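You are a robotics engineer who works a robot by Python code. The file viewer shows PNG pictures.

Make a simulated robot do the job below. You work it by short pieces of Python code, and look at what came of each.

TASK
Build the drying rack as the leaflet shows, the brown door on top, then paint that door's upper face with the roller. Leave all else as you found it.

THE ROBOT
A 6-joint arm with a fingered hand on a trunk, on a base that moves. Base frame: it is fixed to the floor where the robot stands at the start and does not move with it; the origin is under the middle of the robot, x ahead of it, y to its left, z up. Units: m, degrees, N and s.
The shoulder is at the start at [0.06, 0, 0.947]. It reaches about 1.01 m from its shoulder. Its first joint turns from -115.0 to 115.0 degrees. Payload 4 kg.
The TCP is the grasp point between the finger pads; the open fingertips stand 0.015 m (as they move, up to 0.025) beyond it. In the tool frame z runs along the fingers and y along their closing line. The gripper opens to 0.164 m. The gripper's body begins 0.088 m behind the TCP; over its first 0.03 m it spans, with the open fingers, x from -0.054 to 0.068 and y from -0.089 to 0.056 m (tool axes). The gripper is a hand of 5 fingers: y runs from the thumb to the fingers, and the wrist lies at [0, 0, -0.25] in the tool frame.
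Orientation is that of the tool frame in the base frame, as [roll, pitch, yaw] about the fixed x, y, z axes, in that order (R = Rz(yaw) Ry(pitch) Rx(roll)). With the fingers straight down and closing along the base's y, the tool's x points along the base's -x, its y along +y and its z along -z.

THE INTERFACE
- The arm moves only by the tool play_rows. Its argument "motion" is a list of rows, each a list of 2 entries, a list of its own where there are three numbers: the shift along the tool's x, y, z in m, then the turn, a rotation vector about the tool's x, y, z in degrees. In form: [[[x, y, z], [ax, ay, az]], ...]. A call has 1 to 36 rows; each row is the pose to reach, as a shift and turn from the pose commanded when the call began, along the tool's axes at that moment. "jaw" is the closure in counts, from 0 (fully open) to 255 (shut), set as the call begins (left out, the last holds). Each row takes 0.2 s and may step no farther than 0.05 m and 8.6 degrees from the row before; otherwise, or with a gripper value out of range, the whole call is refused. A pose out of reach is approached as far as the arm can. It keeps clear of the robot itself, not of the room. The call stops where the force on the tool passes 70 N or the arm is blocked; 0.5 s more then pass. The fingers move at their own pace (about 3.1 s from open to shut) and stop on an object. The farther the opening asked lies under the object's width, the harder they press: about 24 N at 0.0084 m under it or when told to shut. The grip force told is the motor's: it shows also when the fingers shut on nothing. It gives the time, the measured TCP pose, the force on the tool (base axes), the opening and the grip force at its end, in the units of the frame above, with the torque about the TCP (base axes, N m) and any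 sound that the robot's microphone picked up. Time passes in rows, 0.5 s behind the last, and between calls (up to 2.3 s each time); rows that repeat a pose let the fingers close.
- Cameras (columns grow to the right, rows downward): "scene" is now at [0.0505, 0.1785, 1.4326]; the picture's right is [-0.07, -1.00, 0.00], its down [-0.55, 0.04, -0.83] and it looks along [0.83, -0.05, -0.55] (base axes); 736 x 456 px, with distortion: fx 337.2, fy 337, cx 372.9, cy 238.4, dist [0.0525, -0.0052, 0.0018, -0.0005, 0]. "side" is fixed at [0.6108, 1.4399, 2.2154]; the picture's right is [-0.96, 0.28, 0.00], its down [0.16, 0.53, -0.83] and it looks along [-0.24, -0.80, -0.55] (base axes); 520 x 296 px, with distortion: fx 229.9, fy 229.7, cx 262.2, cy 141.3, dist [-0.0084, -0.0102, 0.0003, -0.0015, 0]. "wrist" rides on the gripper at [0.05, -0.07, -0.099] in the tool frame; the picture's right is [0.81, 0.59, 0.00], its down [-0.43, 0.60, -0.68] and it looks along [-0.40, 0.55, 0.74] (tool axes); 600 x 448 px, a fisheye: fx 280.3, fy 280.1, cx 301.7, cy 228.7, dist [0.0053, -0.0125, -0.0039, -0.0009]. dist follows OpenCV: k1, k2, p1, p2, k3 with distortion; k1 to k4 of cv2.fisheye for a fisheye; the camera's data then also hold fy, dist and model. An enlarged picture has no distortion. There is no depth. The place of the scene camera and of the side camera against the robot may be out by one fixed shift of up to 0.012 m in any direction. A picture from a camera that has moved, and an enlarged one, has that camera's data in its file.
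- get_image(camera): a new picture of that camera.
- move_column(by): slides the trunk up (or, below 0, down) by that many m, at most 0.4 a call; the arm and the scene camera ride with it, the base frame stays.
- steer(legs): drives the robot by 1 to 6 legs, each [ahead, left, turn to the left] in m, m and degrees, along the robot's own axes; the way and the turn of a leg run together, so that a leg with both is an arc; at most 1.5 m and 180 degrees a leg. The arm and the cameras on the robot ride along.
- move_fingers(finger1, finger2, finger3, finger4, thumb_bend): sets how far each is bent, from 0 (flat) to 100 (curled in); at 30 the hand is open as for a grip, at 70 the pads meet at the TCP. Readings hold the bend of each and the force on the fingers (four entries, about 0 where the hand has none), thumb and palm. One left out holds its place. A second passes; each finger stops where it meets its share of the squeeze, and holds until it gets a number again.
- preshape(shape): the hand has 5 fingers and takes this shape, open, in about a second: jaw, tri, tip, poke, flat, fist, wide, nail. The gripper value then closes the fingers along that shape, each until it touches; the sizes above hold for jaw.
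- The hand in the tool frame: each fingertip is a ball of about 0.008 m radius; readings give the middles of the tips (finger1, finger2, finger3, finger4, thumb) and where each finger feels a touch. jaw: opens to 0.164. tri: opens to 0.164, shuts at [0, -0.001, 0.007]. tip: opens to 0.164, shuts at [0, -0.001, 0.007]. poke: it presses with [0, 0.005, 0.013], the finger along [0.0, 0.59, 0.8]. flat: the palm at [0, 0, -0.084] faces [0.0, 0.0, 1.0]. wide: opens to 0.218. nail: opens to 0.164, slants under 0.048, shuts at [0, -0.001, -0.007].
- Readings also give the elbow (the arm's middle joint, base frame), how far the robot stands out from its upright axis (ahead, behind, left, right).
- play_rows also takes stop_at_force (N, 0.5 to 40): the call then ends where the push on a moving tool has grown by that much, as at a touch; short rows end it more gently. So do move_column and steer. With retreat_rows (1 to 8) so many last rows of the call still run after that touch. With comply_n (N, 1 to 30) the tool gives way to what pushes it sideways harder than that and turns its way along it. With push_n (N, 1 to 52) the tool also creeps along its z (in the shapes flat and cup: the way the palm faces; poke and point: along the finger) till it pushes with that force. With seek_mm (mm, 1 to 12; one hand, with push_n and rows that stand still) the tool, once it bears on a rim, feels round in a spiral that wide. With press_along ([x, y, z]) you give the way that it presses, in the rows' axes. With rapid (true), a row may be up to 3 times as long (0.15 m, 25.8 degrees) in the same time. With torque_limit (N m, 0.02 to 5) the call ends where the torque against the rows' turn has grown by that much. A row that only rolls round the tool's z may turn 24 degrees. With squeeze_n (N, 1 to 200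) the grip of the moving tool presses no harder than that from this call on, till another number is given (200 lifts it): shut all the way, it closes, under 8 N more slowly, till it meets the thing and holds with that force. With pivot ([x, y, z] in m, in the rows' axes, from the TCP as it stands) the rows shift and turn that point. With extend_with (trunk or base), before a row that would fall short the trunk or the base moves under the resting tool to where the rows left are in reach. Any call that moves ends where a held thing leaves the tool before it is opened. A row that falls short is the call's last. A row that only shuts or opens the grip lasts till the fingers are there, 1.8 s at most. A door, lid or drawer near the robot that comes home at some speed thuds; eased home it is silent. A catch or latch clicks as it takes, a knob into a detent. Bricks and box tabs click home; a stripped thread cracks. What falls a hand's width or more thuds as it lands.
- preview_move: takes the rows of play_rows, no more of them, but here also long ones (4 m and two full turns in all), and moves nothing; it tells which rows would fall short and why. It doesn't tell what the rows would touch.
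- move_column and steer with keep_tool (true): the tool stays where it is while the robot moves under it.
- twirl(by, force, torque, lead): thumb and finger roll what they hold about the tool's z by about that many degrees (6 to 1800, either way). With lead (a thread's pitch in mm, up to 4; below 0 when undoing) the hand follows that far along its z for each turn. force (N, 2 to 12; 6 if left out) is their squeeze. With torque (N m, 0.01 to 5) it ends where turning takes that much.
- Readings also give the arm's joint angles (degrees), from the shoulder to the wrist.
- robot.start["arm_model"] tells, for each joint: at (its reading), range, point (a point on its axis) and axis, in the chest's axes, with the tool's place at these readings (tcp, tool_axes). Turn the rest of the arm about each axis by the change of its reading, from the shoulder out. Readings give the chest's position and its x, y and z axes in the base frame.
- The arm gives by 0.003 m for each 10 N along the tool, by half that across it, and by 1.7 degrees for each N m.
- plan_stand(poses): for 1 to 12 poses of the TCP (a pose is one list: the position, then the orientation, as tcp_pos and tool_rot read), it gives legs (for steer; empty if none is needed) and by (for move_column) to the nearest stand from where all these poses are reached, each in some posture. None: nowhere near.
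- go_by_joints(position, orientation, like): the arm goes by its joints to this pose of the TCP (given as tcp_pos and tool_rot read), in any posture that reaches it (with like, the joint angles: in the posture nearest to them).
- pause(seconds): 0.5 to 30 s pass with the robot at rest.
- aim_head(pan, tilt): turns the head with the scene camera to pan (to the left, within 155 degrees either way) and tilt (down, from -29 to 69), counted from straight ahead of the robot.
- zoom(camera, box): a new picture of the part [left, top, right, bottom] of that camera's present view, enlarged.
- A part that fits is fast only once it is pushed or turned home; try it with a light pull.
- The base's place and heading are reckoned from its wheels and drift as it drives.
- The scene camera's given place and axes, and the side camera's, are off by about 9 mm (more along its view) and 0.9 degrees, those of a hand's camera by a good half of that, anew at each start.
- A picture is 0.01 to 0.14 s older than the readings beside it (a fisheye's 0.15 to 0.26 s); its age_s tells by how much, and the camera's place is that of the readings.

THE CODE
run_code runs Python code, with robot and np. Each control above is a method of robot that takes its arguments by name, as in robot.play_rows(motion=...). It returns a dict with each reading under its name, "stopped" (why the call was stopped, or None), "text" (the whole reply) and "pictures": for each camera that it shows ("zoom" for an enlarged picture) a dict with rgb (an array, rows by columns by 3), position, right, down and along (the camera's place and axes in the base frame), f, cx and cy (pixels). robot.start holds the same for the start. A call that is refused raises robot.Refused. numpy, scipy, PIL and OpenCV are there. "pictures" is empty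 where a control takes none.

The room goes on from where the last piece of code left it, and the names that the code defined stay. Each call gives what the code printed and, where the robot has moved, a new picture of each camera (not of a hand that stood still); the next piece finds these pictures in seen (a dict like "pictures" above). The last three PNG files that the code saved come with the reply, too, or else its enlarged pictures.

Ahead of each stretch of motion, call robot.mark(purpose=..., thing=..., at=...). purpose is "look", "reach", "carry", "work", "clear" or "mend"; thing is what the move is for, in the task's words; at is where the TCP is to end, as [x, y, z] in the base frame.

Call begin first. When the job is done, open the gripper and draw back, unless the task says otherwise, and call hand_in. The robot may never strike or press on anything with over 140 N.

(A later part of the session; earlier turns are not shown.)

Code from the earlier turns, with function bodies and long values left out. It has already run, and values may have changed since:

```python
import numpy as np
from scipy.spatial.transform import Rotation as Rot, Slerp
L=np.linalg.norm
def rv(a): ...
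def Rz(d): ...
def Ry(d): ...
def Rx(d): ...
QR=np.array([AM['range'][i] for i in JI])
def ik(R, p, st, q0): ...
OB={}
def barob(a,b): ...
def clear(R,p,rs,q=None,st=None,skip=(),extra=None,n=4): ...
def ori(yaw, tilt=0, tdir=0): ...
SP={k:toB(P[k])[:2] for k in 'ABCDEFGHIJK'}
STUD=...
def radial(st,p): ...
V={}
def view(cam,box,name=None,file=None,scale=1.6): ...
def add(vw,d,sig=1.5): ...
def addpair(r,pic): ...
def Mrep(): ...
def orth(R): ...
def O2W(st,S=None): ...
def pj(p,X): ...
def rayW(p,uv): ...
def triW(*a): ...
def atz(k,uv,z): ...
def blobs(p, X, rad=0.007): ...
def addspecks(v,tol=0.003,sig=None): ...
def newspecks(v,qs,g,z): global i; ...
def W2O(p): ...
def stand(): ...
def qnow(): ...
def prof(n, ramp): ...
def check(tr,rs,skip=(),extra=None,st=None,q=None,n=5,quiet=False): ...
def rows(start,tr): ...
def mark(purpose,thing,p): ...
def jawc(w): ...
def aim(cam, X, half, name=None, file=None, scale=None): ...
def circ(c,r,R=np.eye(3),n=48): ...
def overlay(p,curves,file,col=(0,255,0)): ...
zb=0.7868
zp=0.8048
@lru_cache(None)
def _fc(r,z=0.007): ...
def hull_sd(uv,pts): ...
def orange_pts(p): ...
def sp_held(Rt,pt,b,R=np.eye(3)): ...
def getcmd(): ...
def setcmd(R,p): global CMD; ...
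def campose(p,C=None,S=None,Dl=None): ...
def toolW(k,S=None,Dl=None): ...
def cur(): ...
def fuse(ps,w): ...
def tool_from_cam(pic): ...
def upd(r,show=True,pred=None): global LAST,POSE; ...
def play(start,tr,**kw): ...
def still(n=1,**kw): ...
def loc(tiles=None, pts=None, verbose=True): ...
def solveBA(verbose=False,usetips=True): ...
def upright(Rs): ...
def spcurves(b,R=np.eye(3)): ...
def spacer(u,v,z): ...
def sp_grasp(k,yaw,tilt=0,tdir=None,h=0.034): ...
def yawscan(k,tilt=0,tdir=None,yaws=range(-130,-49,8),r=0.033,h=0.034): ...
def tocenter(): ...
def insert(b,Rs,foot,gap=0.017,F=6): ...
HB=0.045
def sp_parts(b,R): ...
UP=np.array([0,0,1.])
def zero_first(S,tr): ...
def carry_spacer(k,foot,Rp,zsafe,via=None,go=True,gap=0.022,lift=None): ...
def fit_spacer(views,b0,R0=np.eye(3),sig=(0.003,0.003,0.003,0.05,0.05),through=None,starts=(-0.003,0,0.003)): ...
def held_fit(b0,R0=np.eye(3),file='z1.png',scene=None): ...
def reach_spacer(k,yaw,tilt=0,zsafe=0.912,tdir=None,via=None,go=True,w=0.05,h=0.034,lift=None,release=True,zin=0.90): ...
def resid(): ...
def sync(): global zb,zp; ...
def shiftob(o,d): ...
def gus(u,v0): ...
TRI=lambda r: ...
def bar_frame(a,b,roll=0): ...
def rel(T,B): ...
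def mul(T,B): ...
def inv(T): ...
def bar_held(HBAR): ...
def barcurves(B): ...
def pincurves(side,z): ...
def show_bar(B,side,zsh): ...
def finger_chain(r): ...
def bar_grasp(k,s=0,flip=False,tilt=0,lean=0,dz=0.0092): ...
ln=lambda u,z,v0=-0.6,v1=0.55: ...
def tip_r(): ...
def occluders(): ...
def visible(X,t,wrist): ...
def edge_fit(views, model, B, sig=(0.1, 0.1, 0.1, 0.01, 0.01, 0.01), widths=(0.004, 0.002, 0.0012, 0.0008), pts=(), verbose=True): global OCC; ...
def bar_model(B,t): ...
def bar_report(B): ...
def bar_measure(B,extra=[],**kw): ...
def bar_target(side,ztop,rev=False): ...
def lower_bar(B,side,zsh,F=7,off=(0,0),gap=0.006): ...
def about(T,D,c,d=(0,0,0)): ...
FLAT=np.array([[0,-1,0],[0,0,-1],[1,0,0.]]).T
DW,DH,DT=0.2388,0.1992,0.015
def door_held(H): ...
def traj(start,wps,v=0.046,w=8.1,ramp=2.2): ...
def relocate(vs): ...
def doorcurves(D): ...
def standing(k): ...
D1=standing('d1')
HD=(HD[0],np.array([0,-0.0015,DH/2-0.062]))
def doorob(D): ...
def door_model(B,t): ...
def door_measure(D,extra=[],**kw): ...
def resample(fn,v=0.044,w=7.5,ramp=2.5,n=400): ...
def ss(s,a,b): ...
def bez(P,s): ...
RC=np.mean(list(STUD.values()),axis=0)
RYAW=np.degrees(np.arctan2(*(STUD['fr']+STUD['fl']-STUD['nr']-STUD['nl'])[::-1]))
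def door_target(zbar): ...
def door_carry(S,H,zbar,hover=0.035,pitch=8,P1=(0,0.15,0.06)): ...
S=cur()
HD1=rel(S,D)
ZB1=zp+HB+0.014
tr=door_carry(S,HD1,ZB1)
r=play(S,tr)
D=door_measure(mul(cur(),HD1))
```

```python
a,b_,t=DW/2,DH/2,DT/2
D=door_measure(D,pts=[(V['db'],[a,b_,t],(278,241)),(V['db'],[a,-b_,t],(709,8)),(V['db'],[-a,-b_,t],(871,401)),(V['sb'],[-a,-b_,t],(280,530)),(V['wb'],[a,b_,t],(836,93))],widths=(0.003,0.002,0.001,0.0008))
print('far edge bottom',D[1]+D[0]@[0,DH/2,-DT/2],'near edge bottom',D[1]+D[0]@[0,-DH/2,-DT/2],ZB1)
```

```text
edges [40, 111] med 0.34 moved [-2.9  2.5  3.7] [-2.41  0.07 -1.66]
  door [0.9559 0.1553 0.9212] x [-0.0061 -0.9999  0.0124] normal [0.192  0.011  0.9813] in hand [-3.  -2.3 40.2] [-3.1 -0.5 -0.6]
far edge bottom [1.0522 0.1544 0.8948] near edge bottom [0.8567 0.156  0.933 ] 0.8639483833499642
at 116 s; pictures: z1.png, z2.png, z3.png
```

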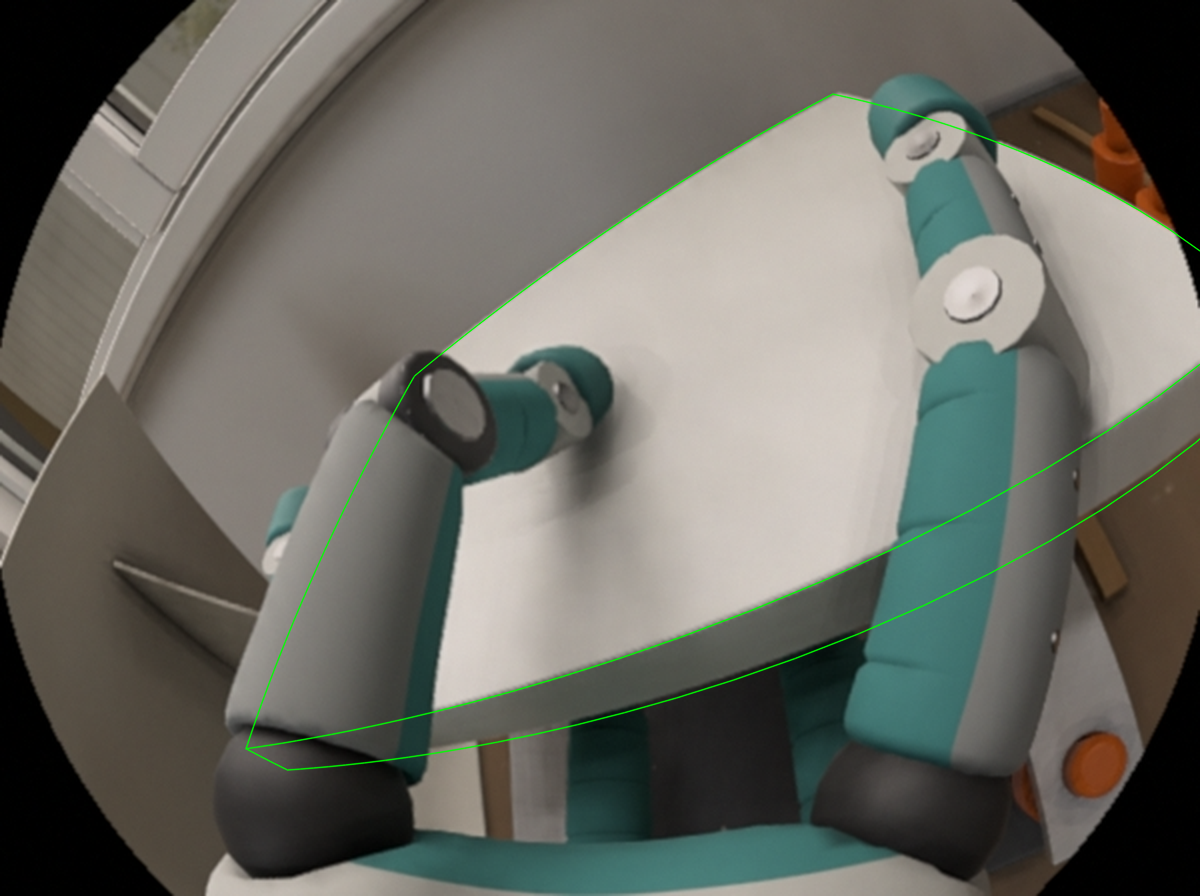

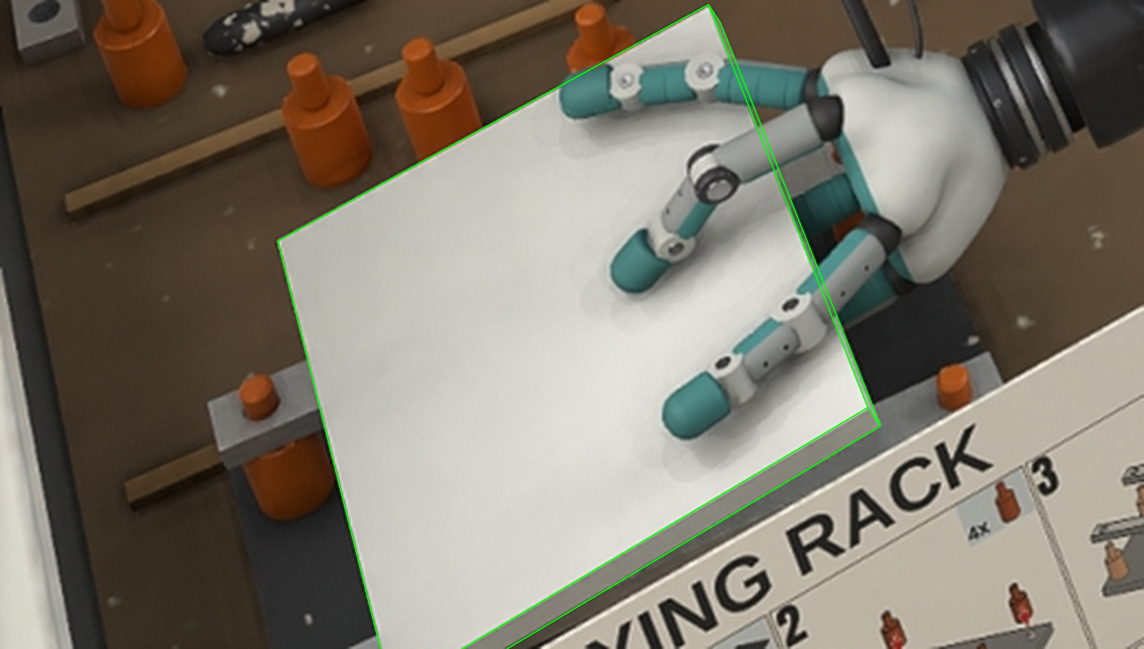

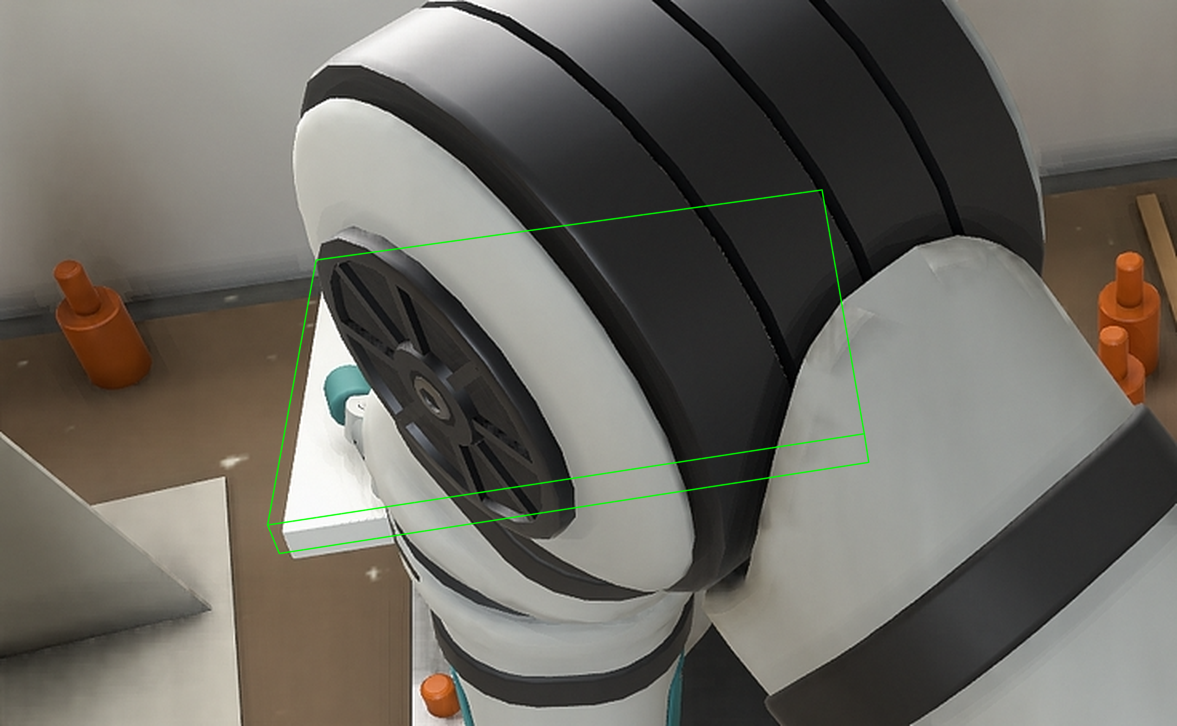

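```python
import inspect
print(cur(),qnow(),stand())
print(D,HD,HD1)
```

```text
(array([[-0.0155, -0.1383,  0.9903],
       [-0.9999, -0.0013, -0.0158],
       [ 0.0035, -0.9904, -0.1383]]), array([0.9157, 0.1529, 0.9245])) [ -37.5   46.9  118.7 -139.4   71.    -9.7] (np.float64(0.2733221190148467), np.float64(-0.0990699781019424), np.float64(-0.0850205012248779), np.float64(1.1294000000000002))
(array([[-0.0061,  0.9814,  0.192 ],
       [-0.9999, -0.0083,  0.011 ],
       [ 0.0124, -0.1919,  0.9813]]), array([0.9559, 0.1553, 0.9212])) (array([[ 1.,  0.,  0.],
       [ 0.,  0., -1.],
       [ 0.,  1.,  0.]]), array([ 0.    , -0.0015,  0.0376])) (array([[ 0.9998, -0.0191, -0.0016],
       [-0.0016,  0.0007, -1.    ],
       [ 0.0191,  0.9998,  0.0007]]), array([ 0.0015, -0.0009,  0.0363]))
at 116 s; pictures: none, as the robot has not moved
```

```python
vs=[view('wrist',None,'wb',None,2),aim('side',D[1],0.27,'db'),aim('scene',D[1],0.22,'sb')]
ex=pincurves('l',ZB1)+pincurves('r',ZB1) if True else []
for p,f in zip(vs,['z1.png','z2.png','z3.png']): overlay(p,[c@D[0].T+D[1] for c in door_model(D,campose(p)[1])]+ex,f)
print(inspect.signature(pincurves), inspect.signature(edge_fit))
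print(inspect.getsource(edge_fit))
```

```text
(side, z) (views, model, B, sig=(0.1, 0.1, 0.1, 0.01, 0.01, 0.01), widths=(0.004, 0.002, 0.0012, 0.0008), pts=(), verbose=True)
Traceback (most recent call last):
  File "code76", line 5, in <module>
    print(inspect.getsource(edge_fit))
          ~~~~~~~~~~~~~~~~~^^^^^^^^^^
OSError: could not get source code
at 116 s; pictures: z1.png, z2.png, z3.png
```

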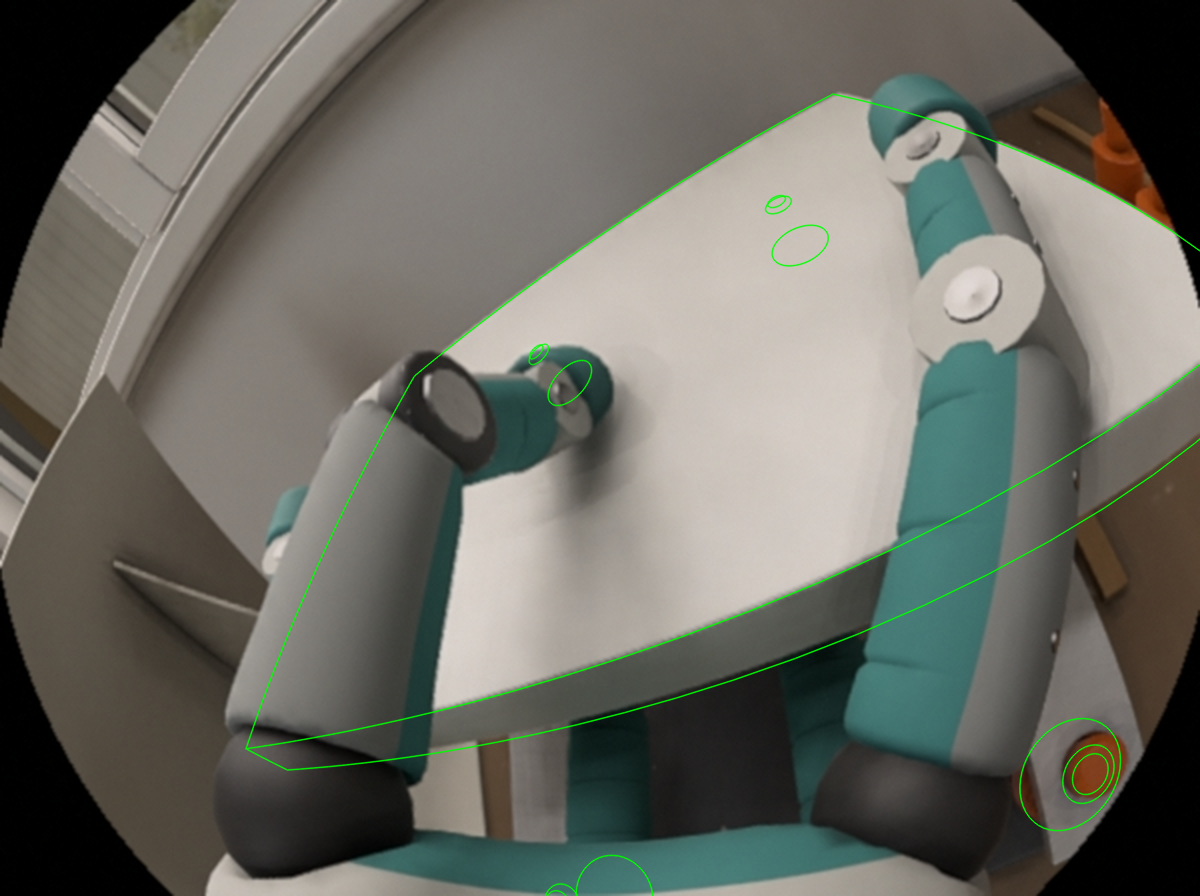

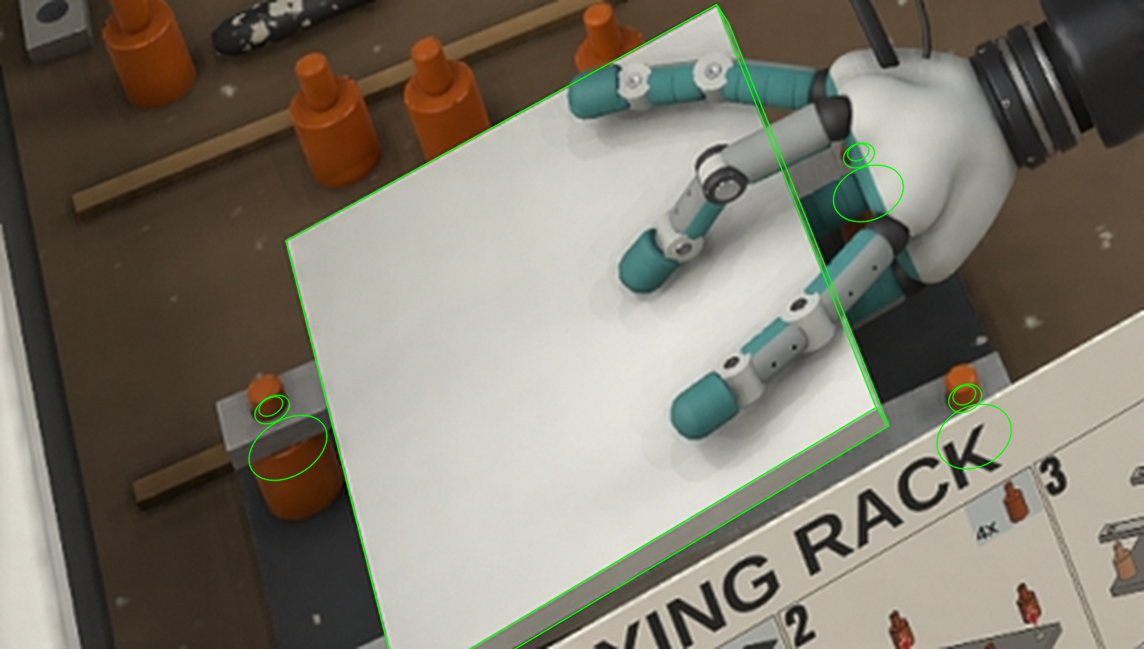

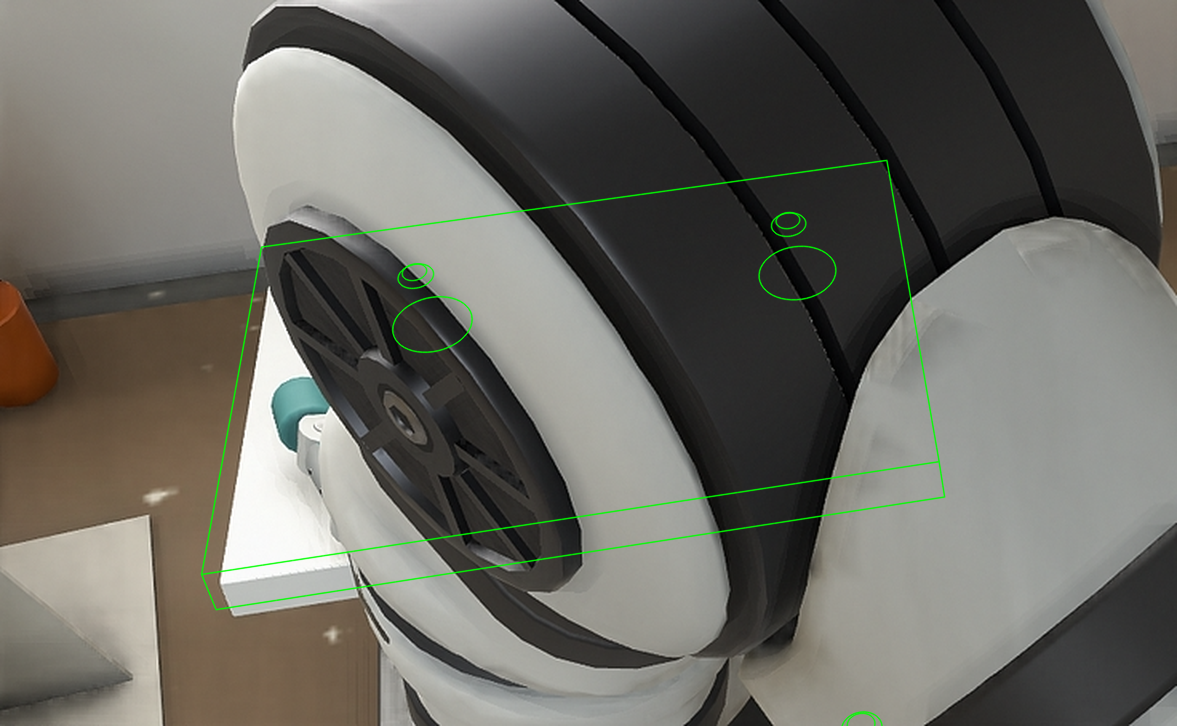

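```python
import dis
cs={(sx,sy,sz):D[0]@np.array([sx*DW/2,sy*DH/2,sz*DT/2])+D[1] for sx in(-1,1) for sy in(-1,1) for sz in(-1,1)}
for k,c in cs.items(): print(k,c.round(4),pj(V['sb'],c),pj(V['db'],c))
pts=[(V['sb'],np.array([-DW/2,-DH/2,DT/2]),(221,581)),(V['sb'],np.array([-DW/2,-DH/2,-DT/2]),(234,615))]
Dn=edge_fit([V['wb'],V['db']],door_model,D,pts=pts)
print(Dn)
for p,f in zip([V['wb'],V['db'],V['sb']],['z1.png','z2.png','z3.png']): overlay(p,[c@Dn[0].T+Dn[1] for c in door_model(Dn,campose(p)[1])],f)
```

```text
(-1, -1, -1) [0.8574 0.2754 0.9315] [215.6288 609.1468] [888.0912 425.4807]
(-1, -1, 1) [0.8603 0.2756 0.9462] [201.1464 573.9603] [875.5842 407.0251]
(-1, 1, -1) [1.0529 0.2738 0.8933] [272.7577 279.6642] [415.3073 707.802 ]
(-1, 1, 1) [1.0558 0.2739 0.908 ] [261.0921 246.5322] [398.9597 690.4973]
(1, -1, -1) [0.8559 0.0366 0.9345] [944.1101 496.4946] [728.2155  22.9147]
(1, -1, 1) [0.8588 0.0368 0.9492] [938.6238 461.1581] [716.0784   4.0119]
(1, 1, -1) [1.0514 0.035  0.8962] [891.588 192.92 ] [300.8382 258.7031]
(1, 1, 1) [1.0543 0.0352 0.911 ] [886.4015 159.86  ] [285.5783 240.5189]
  edges [48, 110] med 0.3 moved [-0.1  0.   0.1] [-0.08 -0.01  0.01]
(array([[-0.0058,  0.9811,  0.1934],
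       [-0.9999, -0.0081,  0.0112],
       [ 0.0126, -0.1933,  0.9811]]), array([0.9559, 0.1554, 0.9214]))
at 116 s; pictures: z1.png, z2.png, z3.png
```

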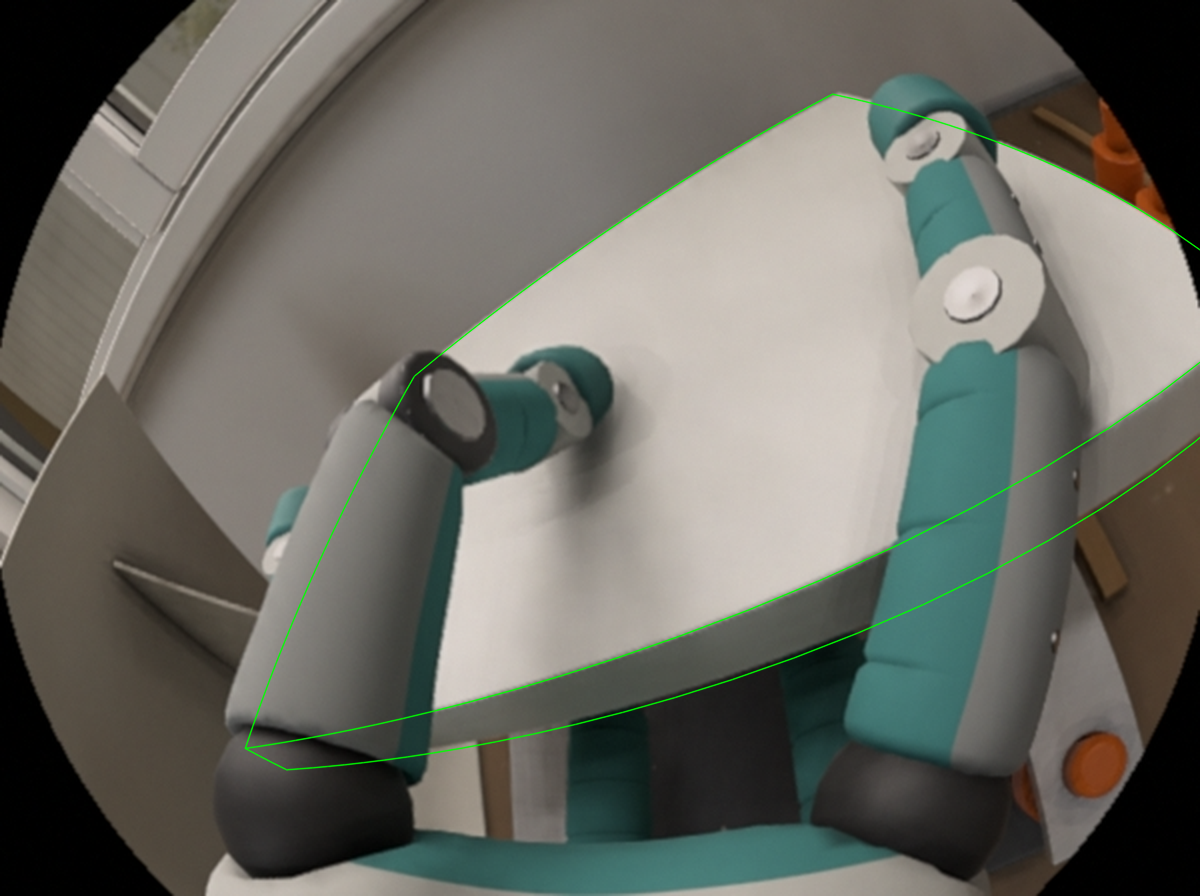

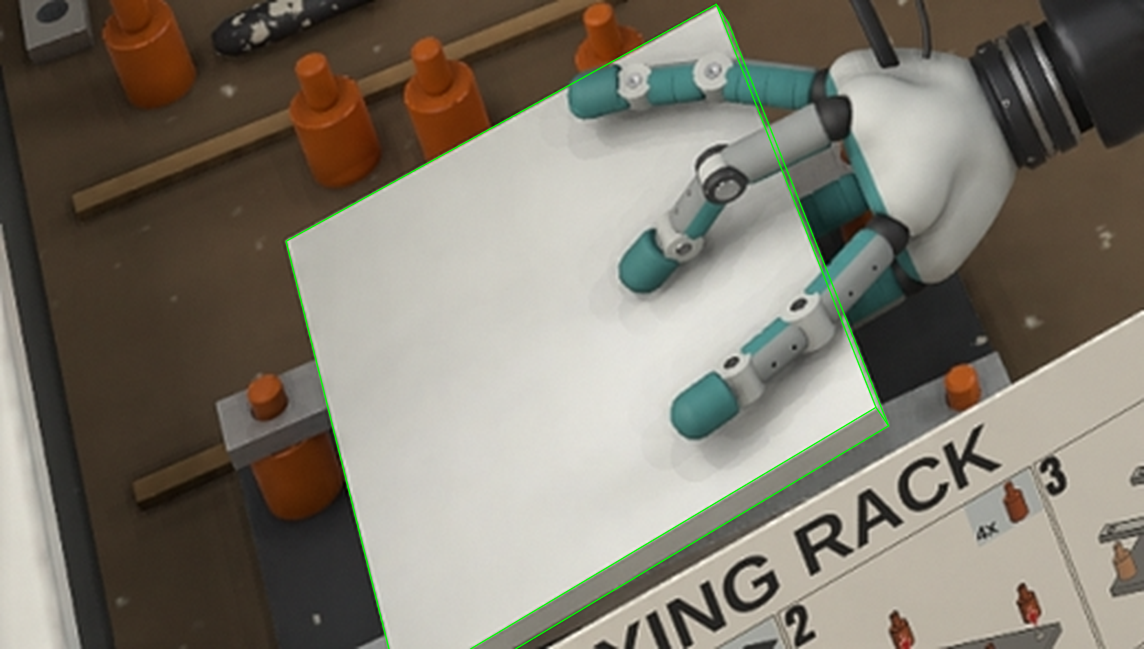

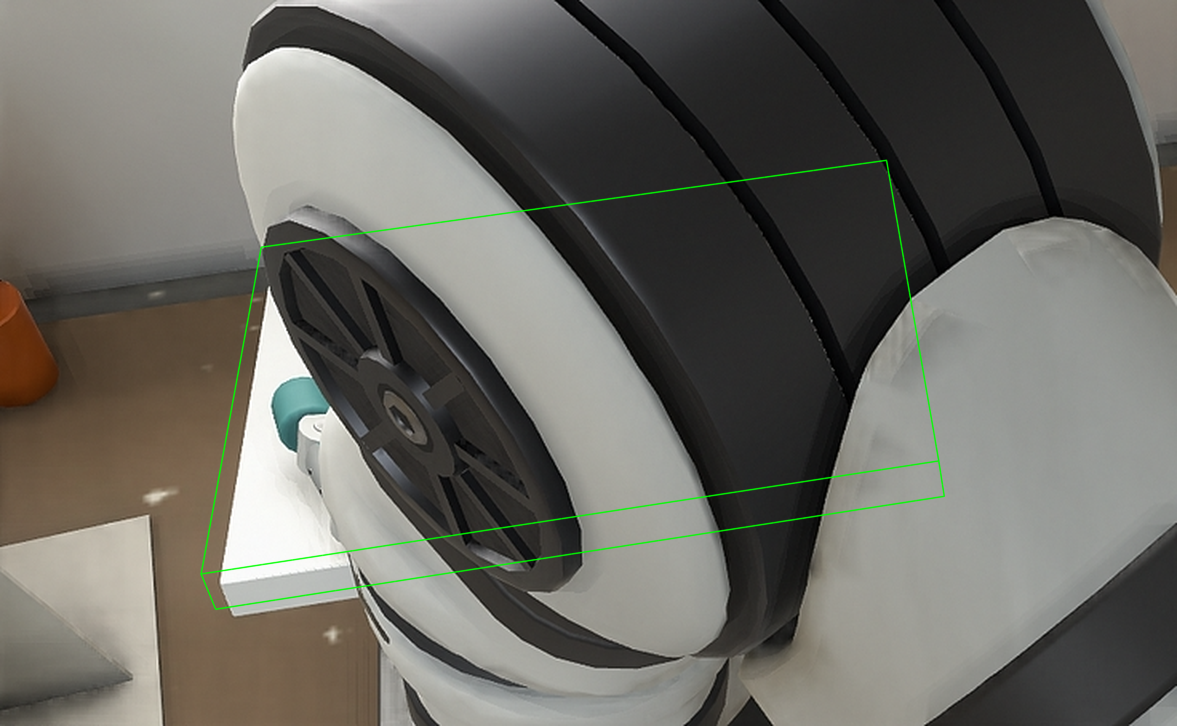

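```python
print(triW(('sb',(221,581)),('db',(876,407))))
print(triW(('sb',(234,615)),('db',(888,425))))
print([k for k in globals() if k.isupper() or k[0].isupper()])
print(atz('sb',(157,496),zb),atz('sb',(333,635),zb))
```

```text
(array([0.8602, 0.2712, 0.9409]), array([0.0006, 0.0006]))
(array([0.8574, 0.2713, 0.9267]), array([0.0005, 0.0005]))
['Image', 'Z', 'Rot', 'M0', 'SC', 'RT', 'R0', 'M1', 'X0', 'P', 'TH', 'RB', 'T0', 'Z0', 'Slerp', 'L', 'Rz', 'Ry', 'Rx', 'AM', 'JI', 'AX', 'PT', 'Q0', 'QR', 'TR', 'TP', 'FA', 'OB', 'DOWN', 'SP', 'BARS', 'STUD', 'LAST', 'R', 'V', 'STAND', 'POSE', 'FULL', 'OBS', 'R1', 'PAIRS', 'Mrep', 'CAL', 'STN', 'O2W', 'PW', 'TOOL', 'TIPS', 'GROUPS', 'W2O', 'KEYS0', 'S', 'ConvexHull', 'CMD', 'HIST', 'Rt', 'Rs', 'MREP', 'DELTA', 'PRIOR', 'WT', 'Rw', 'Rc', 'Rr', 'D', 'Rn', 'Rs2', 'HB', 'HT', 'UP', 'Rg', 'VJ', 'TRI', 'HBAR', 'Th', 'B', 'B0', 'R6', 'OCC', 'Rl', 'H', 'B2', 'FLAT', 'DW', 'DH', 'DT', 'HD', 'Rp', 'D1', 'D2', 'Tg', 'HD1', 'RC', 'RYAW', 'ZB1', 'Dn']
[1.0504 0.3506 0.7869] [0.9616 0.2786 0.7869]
at 116 s; pictures: none, as the robot has not moved
```

```python
S=cur()
p1=S[1]+[-0.003,0.001,-0.026];p2=S[1]+[-0.007,0.001,-0.054]
tr=[(S[0],S[1]+(p1-S[1])*k/6) for k in range(1,7)]+[(S[0],p1+(p2-p1)*k/8) for k in range(1,9)]
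print(check(tr,TRI(0.016),skip=())[:2])
mark('carry','white door 1',p2)
r=play(S,tr,stop_at_force=7)
print(r['text'][:900])
```

```text
14 rows; ik err 0.0 qmin [ -38.   48.  115. -140.   71.   -9.] qmax [ -38.   56.  118. -140.   75.   -6.] dq 1.0 
   [(0.0044, 'bl1', 'body', 13), (0.0104, 'nl1', 'body', 13), (0.0116, 'br1', 'body', 13), (0.018, 'nr1', 'body', 13), (0.0219, 'plate', 'f3', 13)]
(np.float64(8.429158638555968e-09), [(0.0044, 'bl1', 'body', 13), (0.0104, 'nl1', 'body', 13), (0.0116, 'br1', 'body', 13), (0.018, 'nr1', 'body', 13), (0.0219, 'plate', 'f3', 13)])
t 119.4 stop stopped in row 14: the force on the tool changed by as much as was asked; the commanded pose now lies on the row's line, as far along as the tool got p [0.9093 0.1539 0.8734] F [ 0.2  0.5 -2.9] M [ 0.   -0.15  0.  ] w 0.0129 gf 24.1 bend [27.0, 67.0, 67.0, 27.0, 67.0] ff [0.1, 16.1, 13.7, 0.1, 27.5, 0.1] q [ -38.3   55.2  115.  -139.6   75.3   -6.5] chest z 1.1293
   >> ['touch: [-, [0.0087, 0.0073, 0.006], [-0.0096, 0.0071, 0.0055], -, [0.0002, -0.0093, 0.0064]]', "stopped in row 14: the force on the tool changed by as much as was asked; the commanded pose now lies on the row's line, as far along as the tool got"]
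   off target [ 0.6 -0.1  2.9]
t: 119.4
tcp_pos: [0.8372, 0.3766, 0.8737]
tool_rot: [-97.2, -0.4, -76.4]
force: [0.1, 0.5, -2.9]
ft_torque: [0.04, -0.14, 0.0]
grip_width: 0.0129
grip_force: 24.1
shape: tri
bend: [27.0, 67.0, 67.0, 27.0, 67.0]
finger forces: [0.1, 16.1, 13.7, 0.1, 27.5, 0.1]
fingertips: [[0.089, -0.0283, 0.0054], [0.008, 0.0105, 0.0063], [-0.0086, 0.0115, 0.0063], [-0.0895, -0.029, 0.0049], [-0.0001, -0.013, 0.0066]]
touch: [-, [0.0087, 0.0073, 0.006], [-0.0096, 0.0071, 0.0055], -, [0.0002, -0.0093, 0.0064]]
joint angles: [-38.3, 55.2, 0.0, 115.0, -139.6, 75.3, -6.5]
elbow: [0.5304, 0.2322, 1.301]
joints allow a turn about the tool's z of: [180.0, -160.0]
trunk travel left (down, up): [-0.659, 0.331]
robot x, y, heading: [0.2847, -0.0339, 14.7]
stands out: [0.659, 0.344, 0.359, 0.308]
chest position: [0.2857, -0.0289, 1.1293]
chest axes: [[0.9681, 0.2507, -0.0017], [-0.2507, 0.9681, -0.0022], [0.0011,
at 119 s; pictures: scene, wrist, side
```

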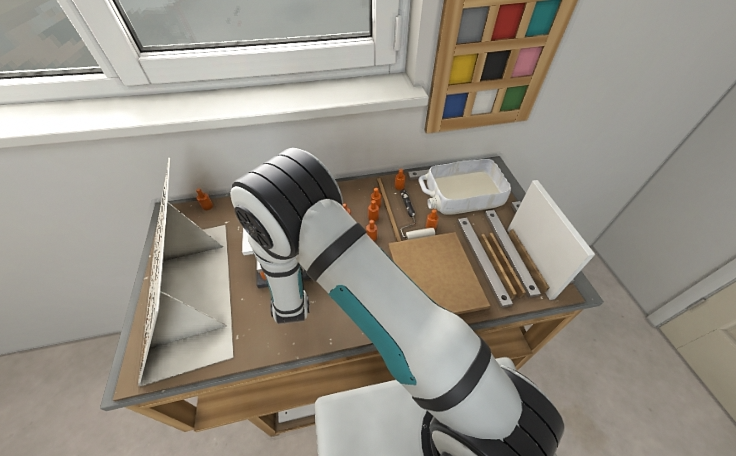

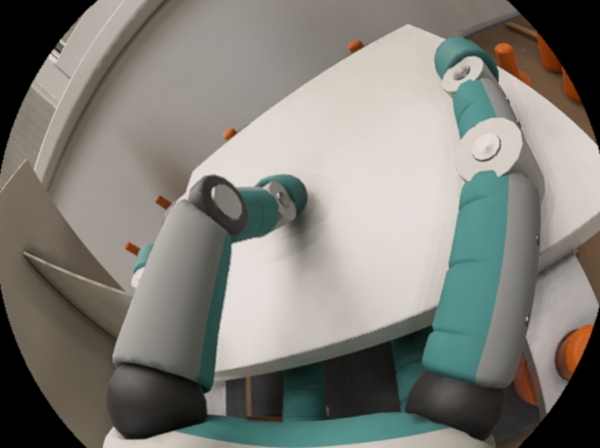

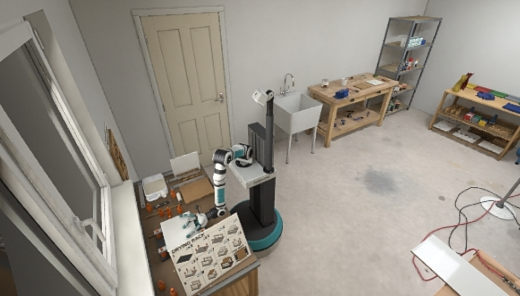

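```python
Dt=door_target(ZB1)
vs=[view('wrist',None,'wb',None,2),aim('side',Dt[1],0.25,'db'),aim('scene',Dt[1],0.22,'sb')]
Dn=edge_fit(vs[1:],door_model,Dt)
print(Dn,Dt)
for p,f in zip(vs,['z1.png','z2.png','z3.png']): overlay(p,[c@Dt[0].T+Dt[1] for c in door_model(Dt,campose(p)[1])],f)
```

```text
edges [70] med 0.12 moved [-4.6  0.4  4.8] [-0.09  0.01 -0.52]
(array([[-0.0055,  1.    ,  0.0015],
       [-1.    , -0.0055, -0.0002],
       [-0.0002, -0.0015,  1.    ]]), array([0.9497, 0.1569, 0.8762])) (array([[ 0.0036,  1.    ,  0.    ],
       [-1.    ,  0.0036,  0.    ],
       [ 0.    ,  0.    ,  1.    ]]), array([0.9494, 0.1523, 0.8714]))
at 119 s; pictures: z1.png, z2.png, z3.png
```

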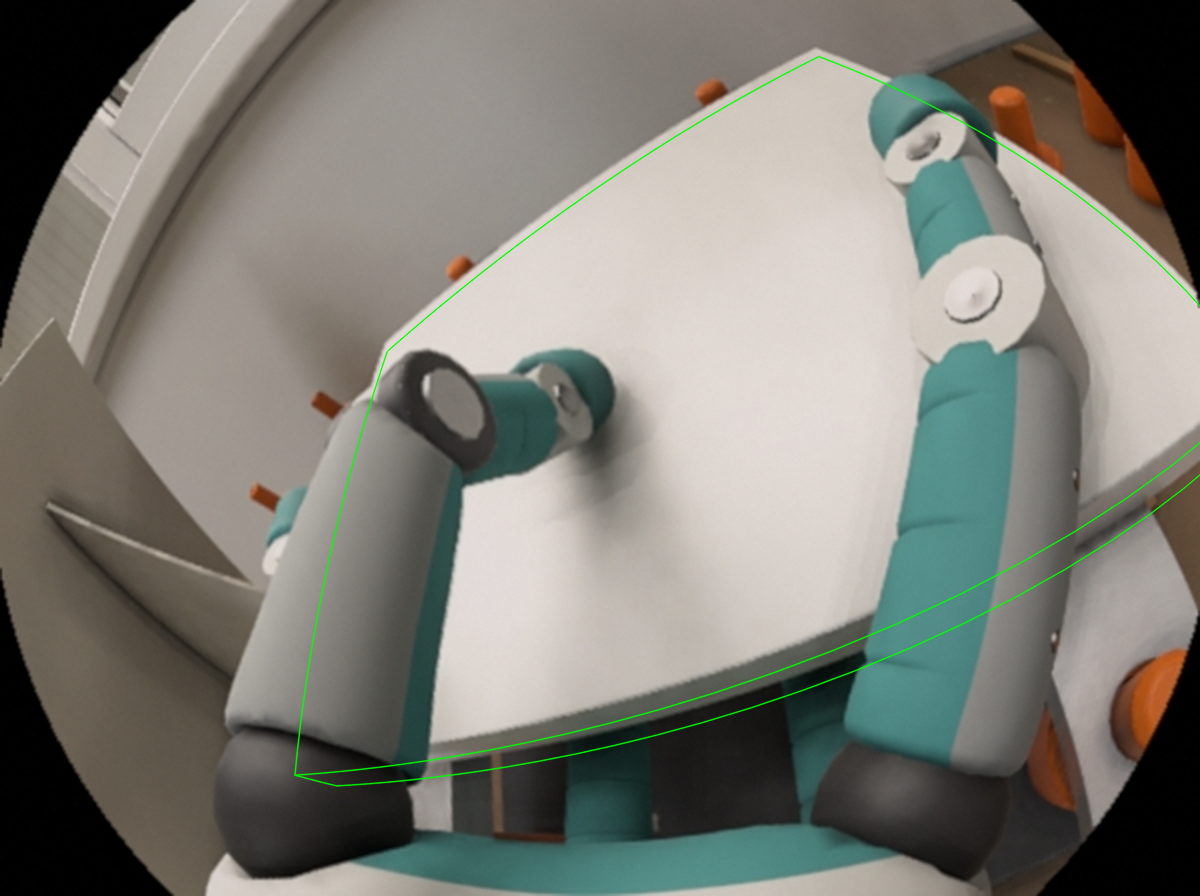

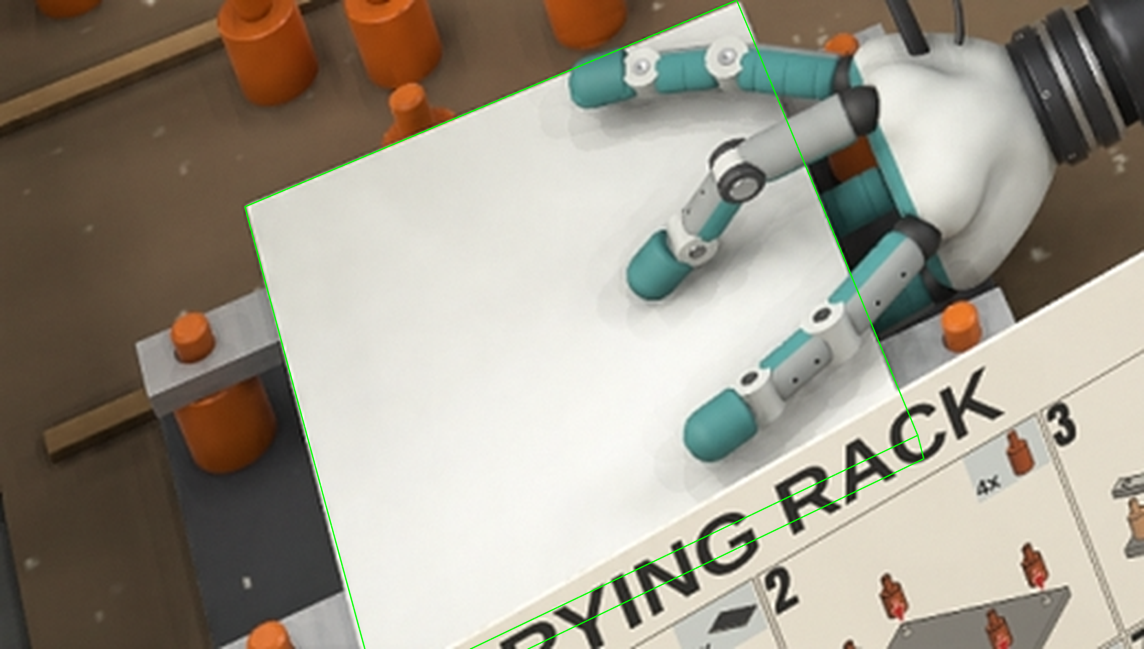

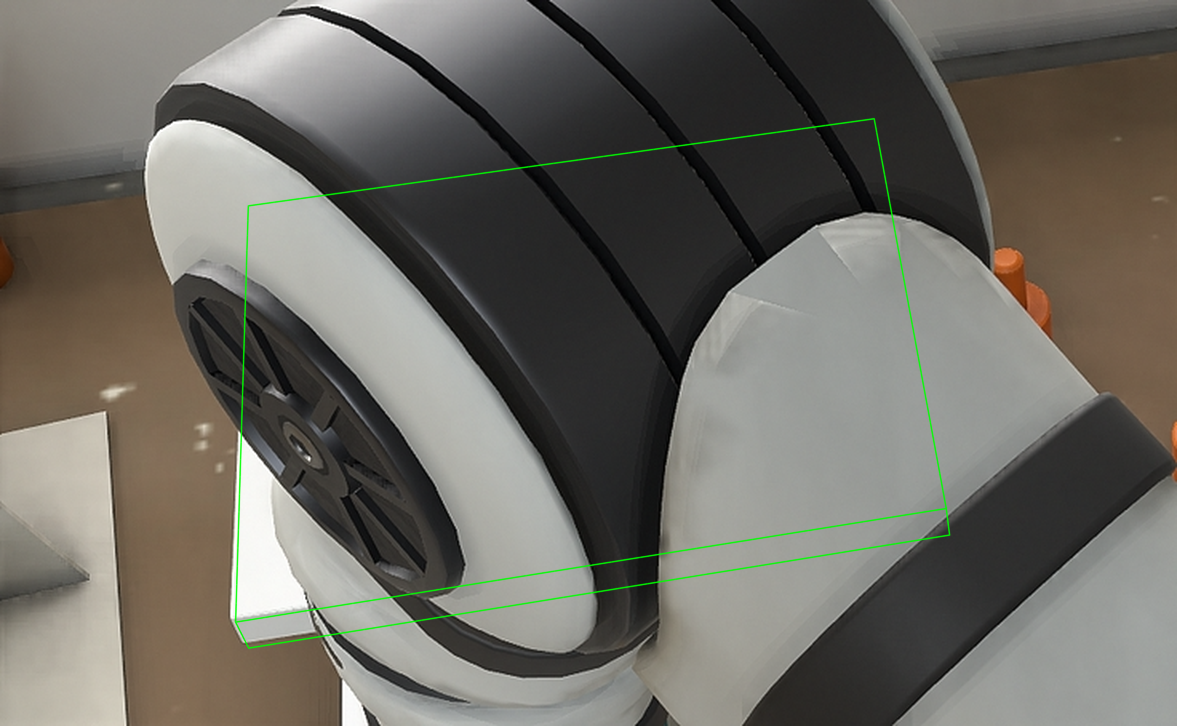

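```python
OB['door1']=doorob(door_target(ZB1))
st=stand();R,p=sp_grasp('G',-90,0)
print(ik(R,p,st,qnow()));print(clear(R,p,0.033,skip=('G','bench')))
print(R,p)
yawscan('F',0);yawscan('G',0)
print(OB['nr1'],OB['bl1'],QR)
```

```text
(array([-2.705 , 44.3667, 94.1694,  0.0003, 41.5031,  2.6103]), np.float64(2.8235060641004567e-13))
[(0.0127, 'E', 'f3'), (0.0254, 'F', 'f2'), (0.0294, 'brown', 'f5'), (0.0381, 'door1', 'f1')]
[[-0.  1.  0.]
 [ 1.  0.  0.]
 [ 0.  0. -1.]] [ 0.9032 -0.0731  0.8279]
-130 0.0 [-8. 56. 72.  0. 52. 48.] [(-0.0178, 'door1', 'f1'), (0.0042, 'br1', 'f1')]
-122 0.0 [-8. 56. 72.  0. 52. 40.] [(-0.0178, 'door1', 'f1'), (0.0016, 'br1', 'f1')]
-114 0.0 [-8. 56. 72.  0. 52. 32.] [(-0.0178, 'door1', 'f1'), (0.0001, 'br1', 'f1')]
-106 0.0 [-8. 56. 72.  0. 52. 24.] [(-0.0178, 'door1', 'f1'), (-0.0002, 'br1', 'f1')]
-98 0.0 [-8. 56. 72.  0. 52. 16.] [(-0.0178, 'door1', 'f1'), (0.0006, 'br1', 'f1')]
-90 0.0 [-8. 56. 72.  0. 52.  8.] [(-0.0178, 'door1', 'f1'), (0.0026, 'br1', 'f1')]
-82 0.0 [-8. 56. 72.  0. 52.  0.] [(-0.0178, 'door1', 'f1'), (0.0057, 'br1', 'f1')]
-74 0.0 [-8. 56. 72.  0. 52. -8.] [(-0.0178, 'door1', 'f1'), (0.0094, 'E', 'f4')]
-66 0.0 [ -8.  56.  72.   0.  52. -16.] [(-0.0178, 'door1', 'f2'), (0.0079, 'br1', 'f2')]
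-58 0.0 [ -8.  56.  72.   0.  52. -24.] [(-0.0178, 'door1', 'f2'), (0.0042, 'br1', 'f2')]
-50 0.0 [ -8.  56.  72.   0.  52. -32.] [(-0.0178, 'door1', 'f2'), (0.0016, 'br1', 'f2')]
-130 0.0 [-3. 44. 94.  0. 42. 43.] [(0.0063, 'E', 'f2'), (0.0137, 'brown', 'f4')]
-122 0.0 [-3. 44. 94.  0. 42. 35.] [(0.012, 'E', 'f2'), (0.0149, 'brown', 'f4')]
-114 0.0 [-3. 44. 94.  0. 42. 27.] [(0.0173, 'E', 'f2'), (0.0184, 'brown', 'f4')]
-106 0.0 [-3. 44. 94.  0. 42. 19.] [(0.0232, 'brown', 'f4'), (0.0235, 'E', 'f2')]
-98 0.0 [-3. 44. 94.  0. 42. 11.] [(0.0182, 'E', 'f3'), (0.0281, 'F', 'f2')]
-90 0.0 [-3. 44. 94.  0. 42.  3.] [(0.0127, 'E', 'f3'), (0.0254, 'F', 'f2')]
-82 0.0 [-3. 44. 94.  0. 42. -5.] [(0.0071, 'E', 'f3'), (0.0237, 'brown', 'f5')]
-74 0.0 [ -3.  44.  94.   0.  42. -13.] [(0.0027, 'E', 'f3'), (0.0187, 'brown', 'f5')]
-66 0.0 [ -3.  44.  94.   0.  42. -21.] [(0.0024, 'E', 'f3'), (0.0151, 'brown', 'f5')]
-58 0.0 [ -3.  44.  94.   0.  42. -29.] [(0.0063, 'E', 'f3'), (0.0137, 'brown', 'f5')]
-50 0.0 [ -3.  44.  94.   0.  42. -37.] [(0.012, 'E', 'f3'), (0.0149, 'brown', 'f5')]
('u', [('c', array([0.8192, 0.0769]), 0.016, np.float64(0.8053604819996504), np.float64(0.8493604819996504)), ('c', array([0.8192, 0.0769]), 0.007, np.float64(0.8493604819996504), np.float64(0.8783604819996503))]) ('b', array([0.9491, 0.2272, 0.8569]), array([[ 1.    , -0.0037,  0.    ],
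       [ 0.0037,  1.    , -0.    ],
       [ 0.    ,  0.    ,  1.    ]]), array([0.15  , 0.0145, 0.007 ])) [[-112.  112.]
 [ -18.  155.]
 [   2.  147.]
 [-164.  164.]
 [ -81.   81.]
 [-172.  172.]]
at 119 s; pictures: none, as the robot has not moved
```

```python
import time
def tipspose(c,yaw,tilt,tdir,h):
    R=ori(yaw,tilt,tdir);return R,np.r_[c[0],c[1],c[2]+h]-R[:,2]*0.007
print(tipspose(np.r_[SP['F'],zb],-90,20,90,0.034),sp_grasp('F',-90,20,90,0.034))
print(np.abs(Rz(30)@ori(-90,15,10)-ori(-60,15,40)).max())
t=time.time();R,p=sp_grasp('G',-90,0)
for i in range(20): clear(R,p,0.033,skip=('G','bench'))
print((time.time()-t)/20)
t=time.time()
for i in range(20): ik(R,p,st,[-3,44,94,0,42,3])
print((time.time()-t)/20)
for tilt in [10,15,20,25]:
    for td in [60,90,120]:
        o=[(clear(*sp_grasp('F',y,tilt,td,0.035),0.031,skip=('F','bench'))[0],y) for y in range(-180,180,6)]
        o.sort(reverse=True);print(tilt,td,o[:5])
for pin in STUD:
  for z in [ZB1,ZB1+0.059]:
    for tilt in range(0,25):
        td=radial(st,STUD[pin])[0];R,p=tipspose(np.r_[STUD[pin],z+0.035],-90,tilt,td,0.035)
        q,e=ik(R,p,st,[0,50,70,0,50,0])
        if e<1e-4 and q[2]>12: print(pin,z,tilt,q.round(0));break
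```

```text
(array([[-0.    ,  1.    ,  0.    ],
       [ 0.9397,  0.    ,  0.342 ],
       [ 0.342 ,  0.    , -0.9397]]), array([ 0.982 , -0.0098,  0.8275])) (array([[-0.    ,  1.    ,  0.    ],
       [ 0.9397,  0.    ,  0.342 ],
       [ 0.342 ,  0.    , -0.9397]]), array([ 0.982 , -0.0098,  0.8275]))
1.1102230246251565e-16
0.008813941478729248
0.03019453287124634
10 60 [((-0.0112, 'door1', 'f5'), -144), ((-0.0112, 'door1', 'f4'), 144), ((-0.0112, 'door1', 'f3'), 72), ((-0.0112, 'door1', 'f2'), 0), ((-0.0112, 'door1', 'f1'), -72)]
10 90 [((-0.0098, 'door1', 'f5'), -144), ((-0.0098, 'door1', 'f4'), 144), ((-0.0098, 'door1', 'f3'), 72), ((-0.0098, 'door1', 'f2'), 0), ((-0.0098, 'door1', 'f1'), -72)]
10 120 [((-0.0109, 'door1', 'f5'), 144), ((-0.0109, 'door1', 'f4'), 72), ((-0.0109, 'door1', 'f3'), 0), ((-0.0109, 'door1', 'f2'), -72), ((-0.0109, 'door1', 'f1'), -144)]
15 60 [((-0.0077, 'door1', 'f5'), -144), ((-0.0077, 'door1', 'f4'), 144), ((-0.0077, 'door1', 'f3'), 72), ((-0.0077, 'door1', 'f2'), 0), ((-0.0077, 'door1', 'f1'), -72)]
15 90 [((-0.0053, 'door1', 'f5'), -144), ((-0.0053, 'door1', 'f4'), 144), ((-0.0053, 'door1', 'f3'), 72), ((-0.0053, 'door1', 'f2'), 0), ((-0.0053, 'door1', 'f1'), -72)]
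15 120 [((-0.0074, 'door1', 'f5'), 144), ((-0.0074, 'door1', 'f4'), 72), ((-0.0074, 'door1', 'f3'), 0), ((-0.0074, 'door1', 'f2'), -72), ((-0.0074, 'door1', 'f1'), -144)]
20 60 [((-0.0041, 'door1', 'f5'), -144), ((-0.0041, 'door1', 'f4'), 144), ((-0.0041, 'door1', 'f3'), 72), ((-0.0041, 'door1', 'f2'), 0), ((-0.0041, 'door1', 'f1'), -72)]
20 90 [((-0.0017, 'E', 'f5'), 0), ((-0.0017, 'E', 'f4'), -72), ((-0.0017, 'E', 'f3'), -144), ((-0.0017, 'E', 'f2'), 144), ((-0.0017, 'E', 'f1'), 72)]
20 120 [((-0.0038, 'door1', 'f5'), 144), ((-0.0038, 'door1', 'f4'), 72), ((-0.0038, 'door1', 'f3'), 0), ((-0.0038, 'door1', 'f2'), -72), ((-0.0038, 'door1', 'f1'), -144)]
25 60 [((-0.0026, 'door1', 'f5'), 156), ((-0.0026, 'door1', 'f4'), 84), ((-0.0026, 'door1', 'f3'), 12), ((-0.0026, 'door1', 'f2'), -60), ((-0.0026, 'door1', 'f1'), -132)]
25 90 [((-0.0025, 'door1', 'f5'), 162), ((-0.0025, 'door1', 'f4'), 90), ((-0.0025, 'door1', 'f3'), 18), ((-0.0025, 'door1', 'f2'), -54), ((-0.0025, 'door1', 'f1'), -126)]
25 120 [((-0.0026, 'E', 'f5'), -6), ((-0.0026, 'E', 'f4'), -78), ((-0.0026, 'E', 'f3'), -150), ((-0.0026, 'E', 'f2'), 138), ((-0.0026, 'E', 'f1'), 66)]
nr 0.8639483833499642 0 [-20.  26. 106.   0.  48.  20.]
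nr 0.9229483833499641 0 [-20.  21. 103.   0.  56.  20.]
nl 0.8639483833499642 0 [-34.  35.  91.   0.  54.  34.]
nl 0.9229483833499641 0 [-34.  31.  88.   0.  61.  34.]
fr 0.8639483833499642 3 [-13.  73.  24.   0.  80.  13.]
fr 0.9229483833499641 6 [-13.  64.  31.   0.  79.  13.]
fl 0.8639483833499642 13 [-24.  75.  20.   0.  72.  24.]
fl 0.9229483833499641 15 [-24.  69.  24.   0.  72.  24.]
at 119 s; pictures: none, as the robot has not moved
```

```python
S=cur()
Rm=ori(-98,50,0)
pe=np.array([0.80,0.05,0.99])
S1=(S[0],S[1]+[0,0,-0.001])
tr=[S1,S1,S1]+traj(S1,[(None,S1[1]+[-0.105,0,0],0.012,0.04),(None,S1[1]+[-0.11,0,0.06],0.04),(Rm,pe,0)])
e,bb,_=check(tr[3:],TRI(0.03))
print(clear(*S1,TRI(0.03)))
print(clear(*tr[-1],0.09))
```

```text
29 rows; ik err 29.9 qmin [ -49.    5.  116. -164.   24. -172.] qmax [ -21.   55.  147. -129.   81.   -1.] dq 14.0 
   [(0.0046, 'bl1', 'body', 0), (0.0082, 'door1', 't2', 0), (0.012, 'br1', 'body', 0), (0.0122, 'nl1', 'f4', 1), (0.0137, 'nr1', 'f1', 1)]
[(0.0046, 'bl1', 'body'), (0.0082, 'door1', 't2'), (0.0103, 'nl1', 'body'), (0.0119, 'br1', 'body')]
[(0.0649, 'br1', 't5'), (0.067, 'nr1', 't5'), (0.0997, 'door1', 't5'), (0.1129, 'plate', 't5')]
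at 119 s; pictures: none, as the robot has not moved
```

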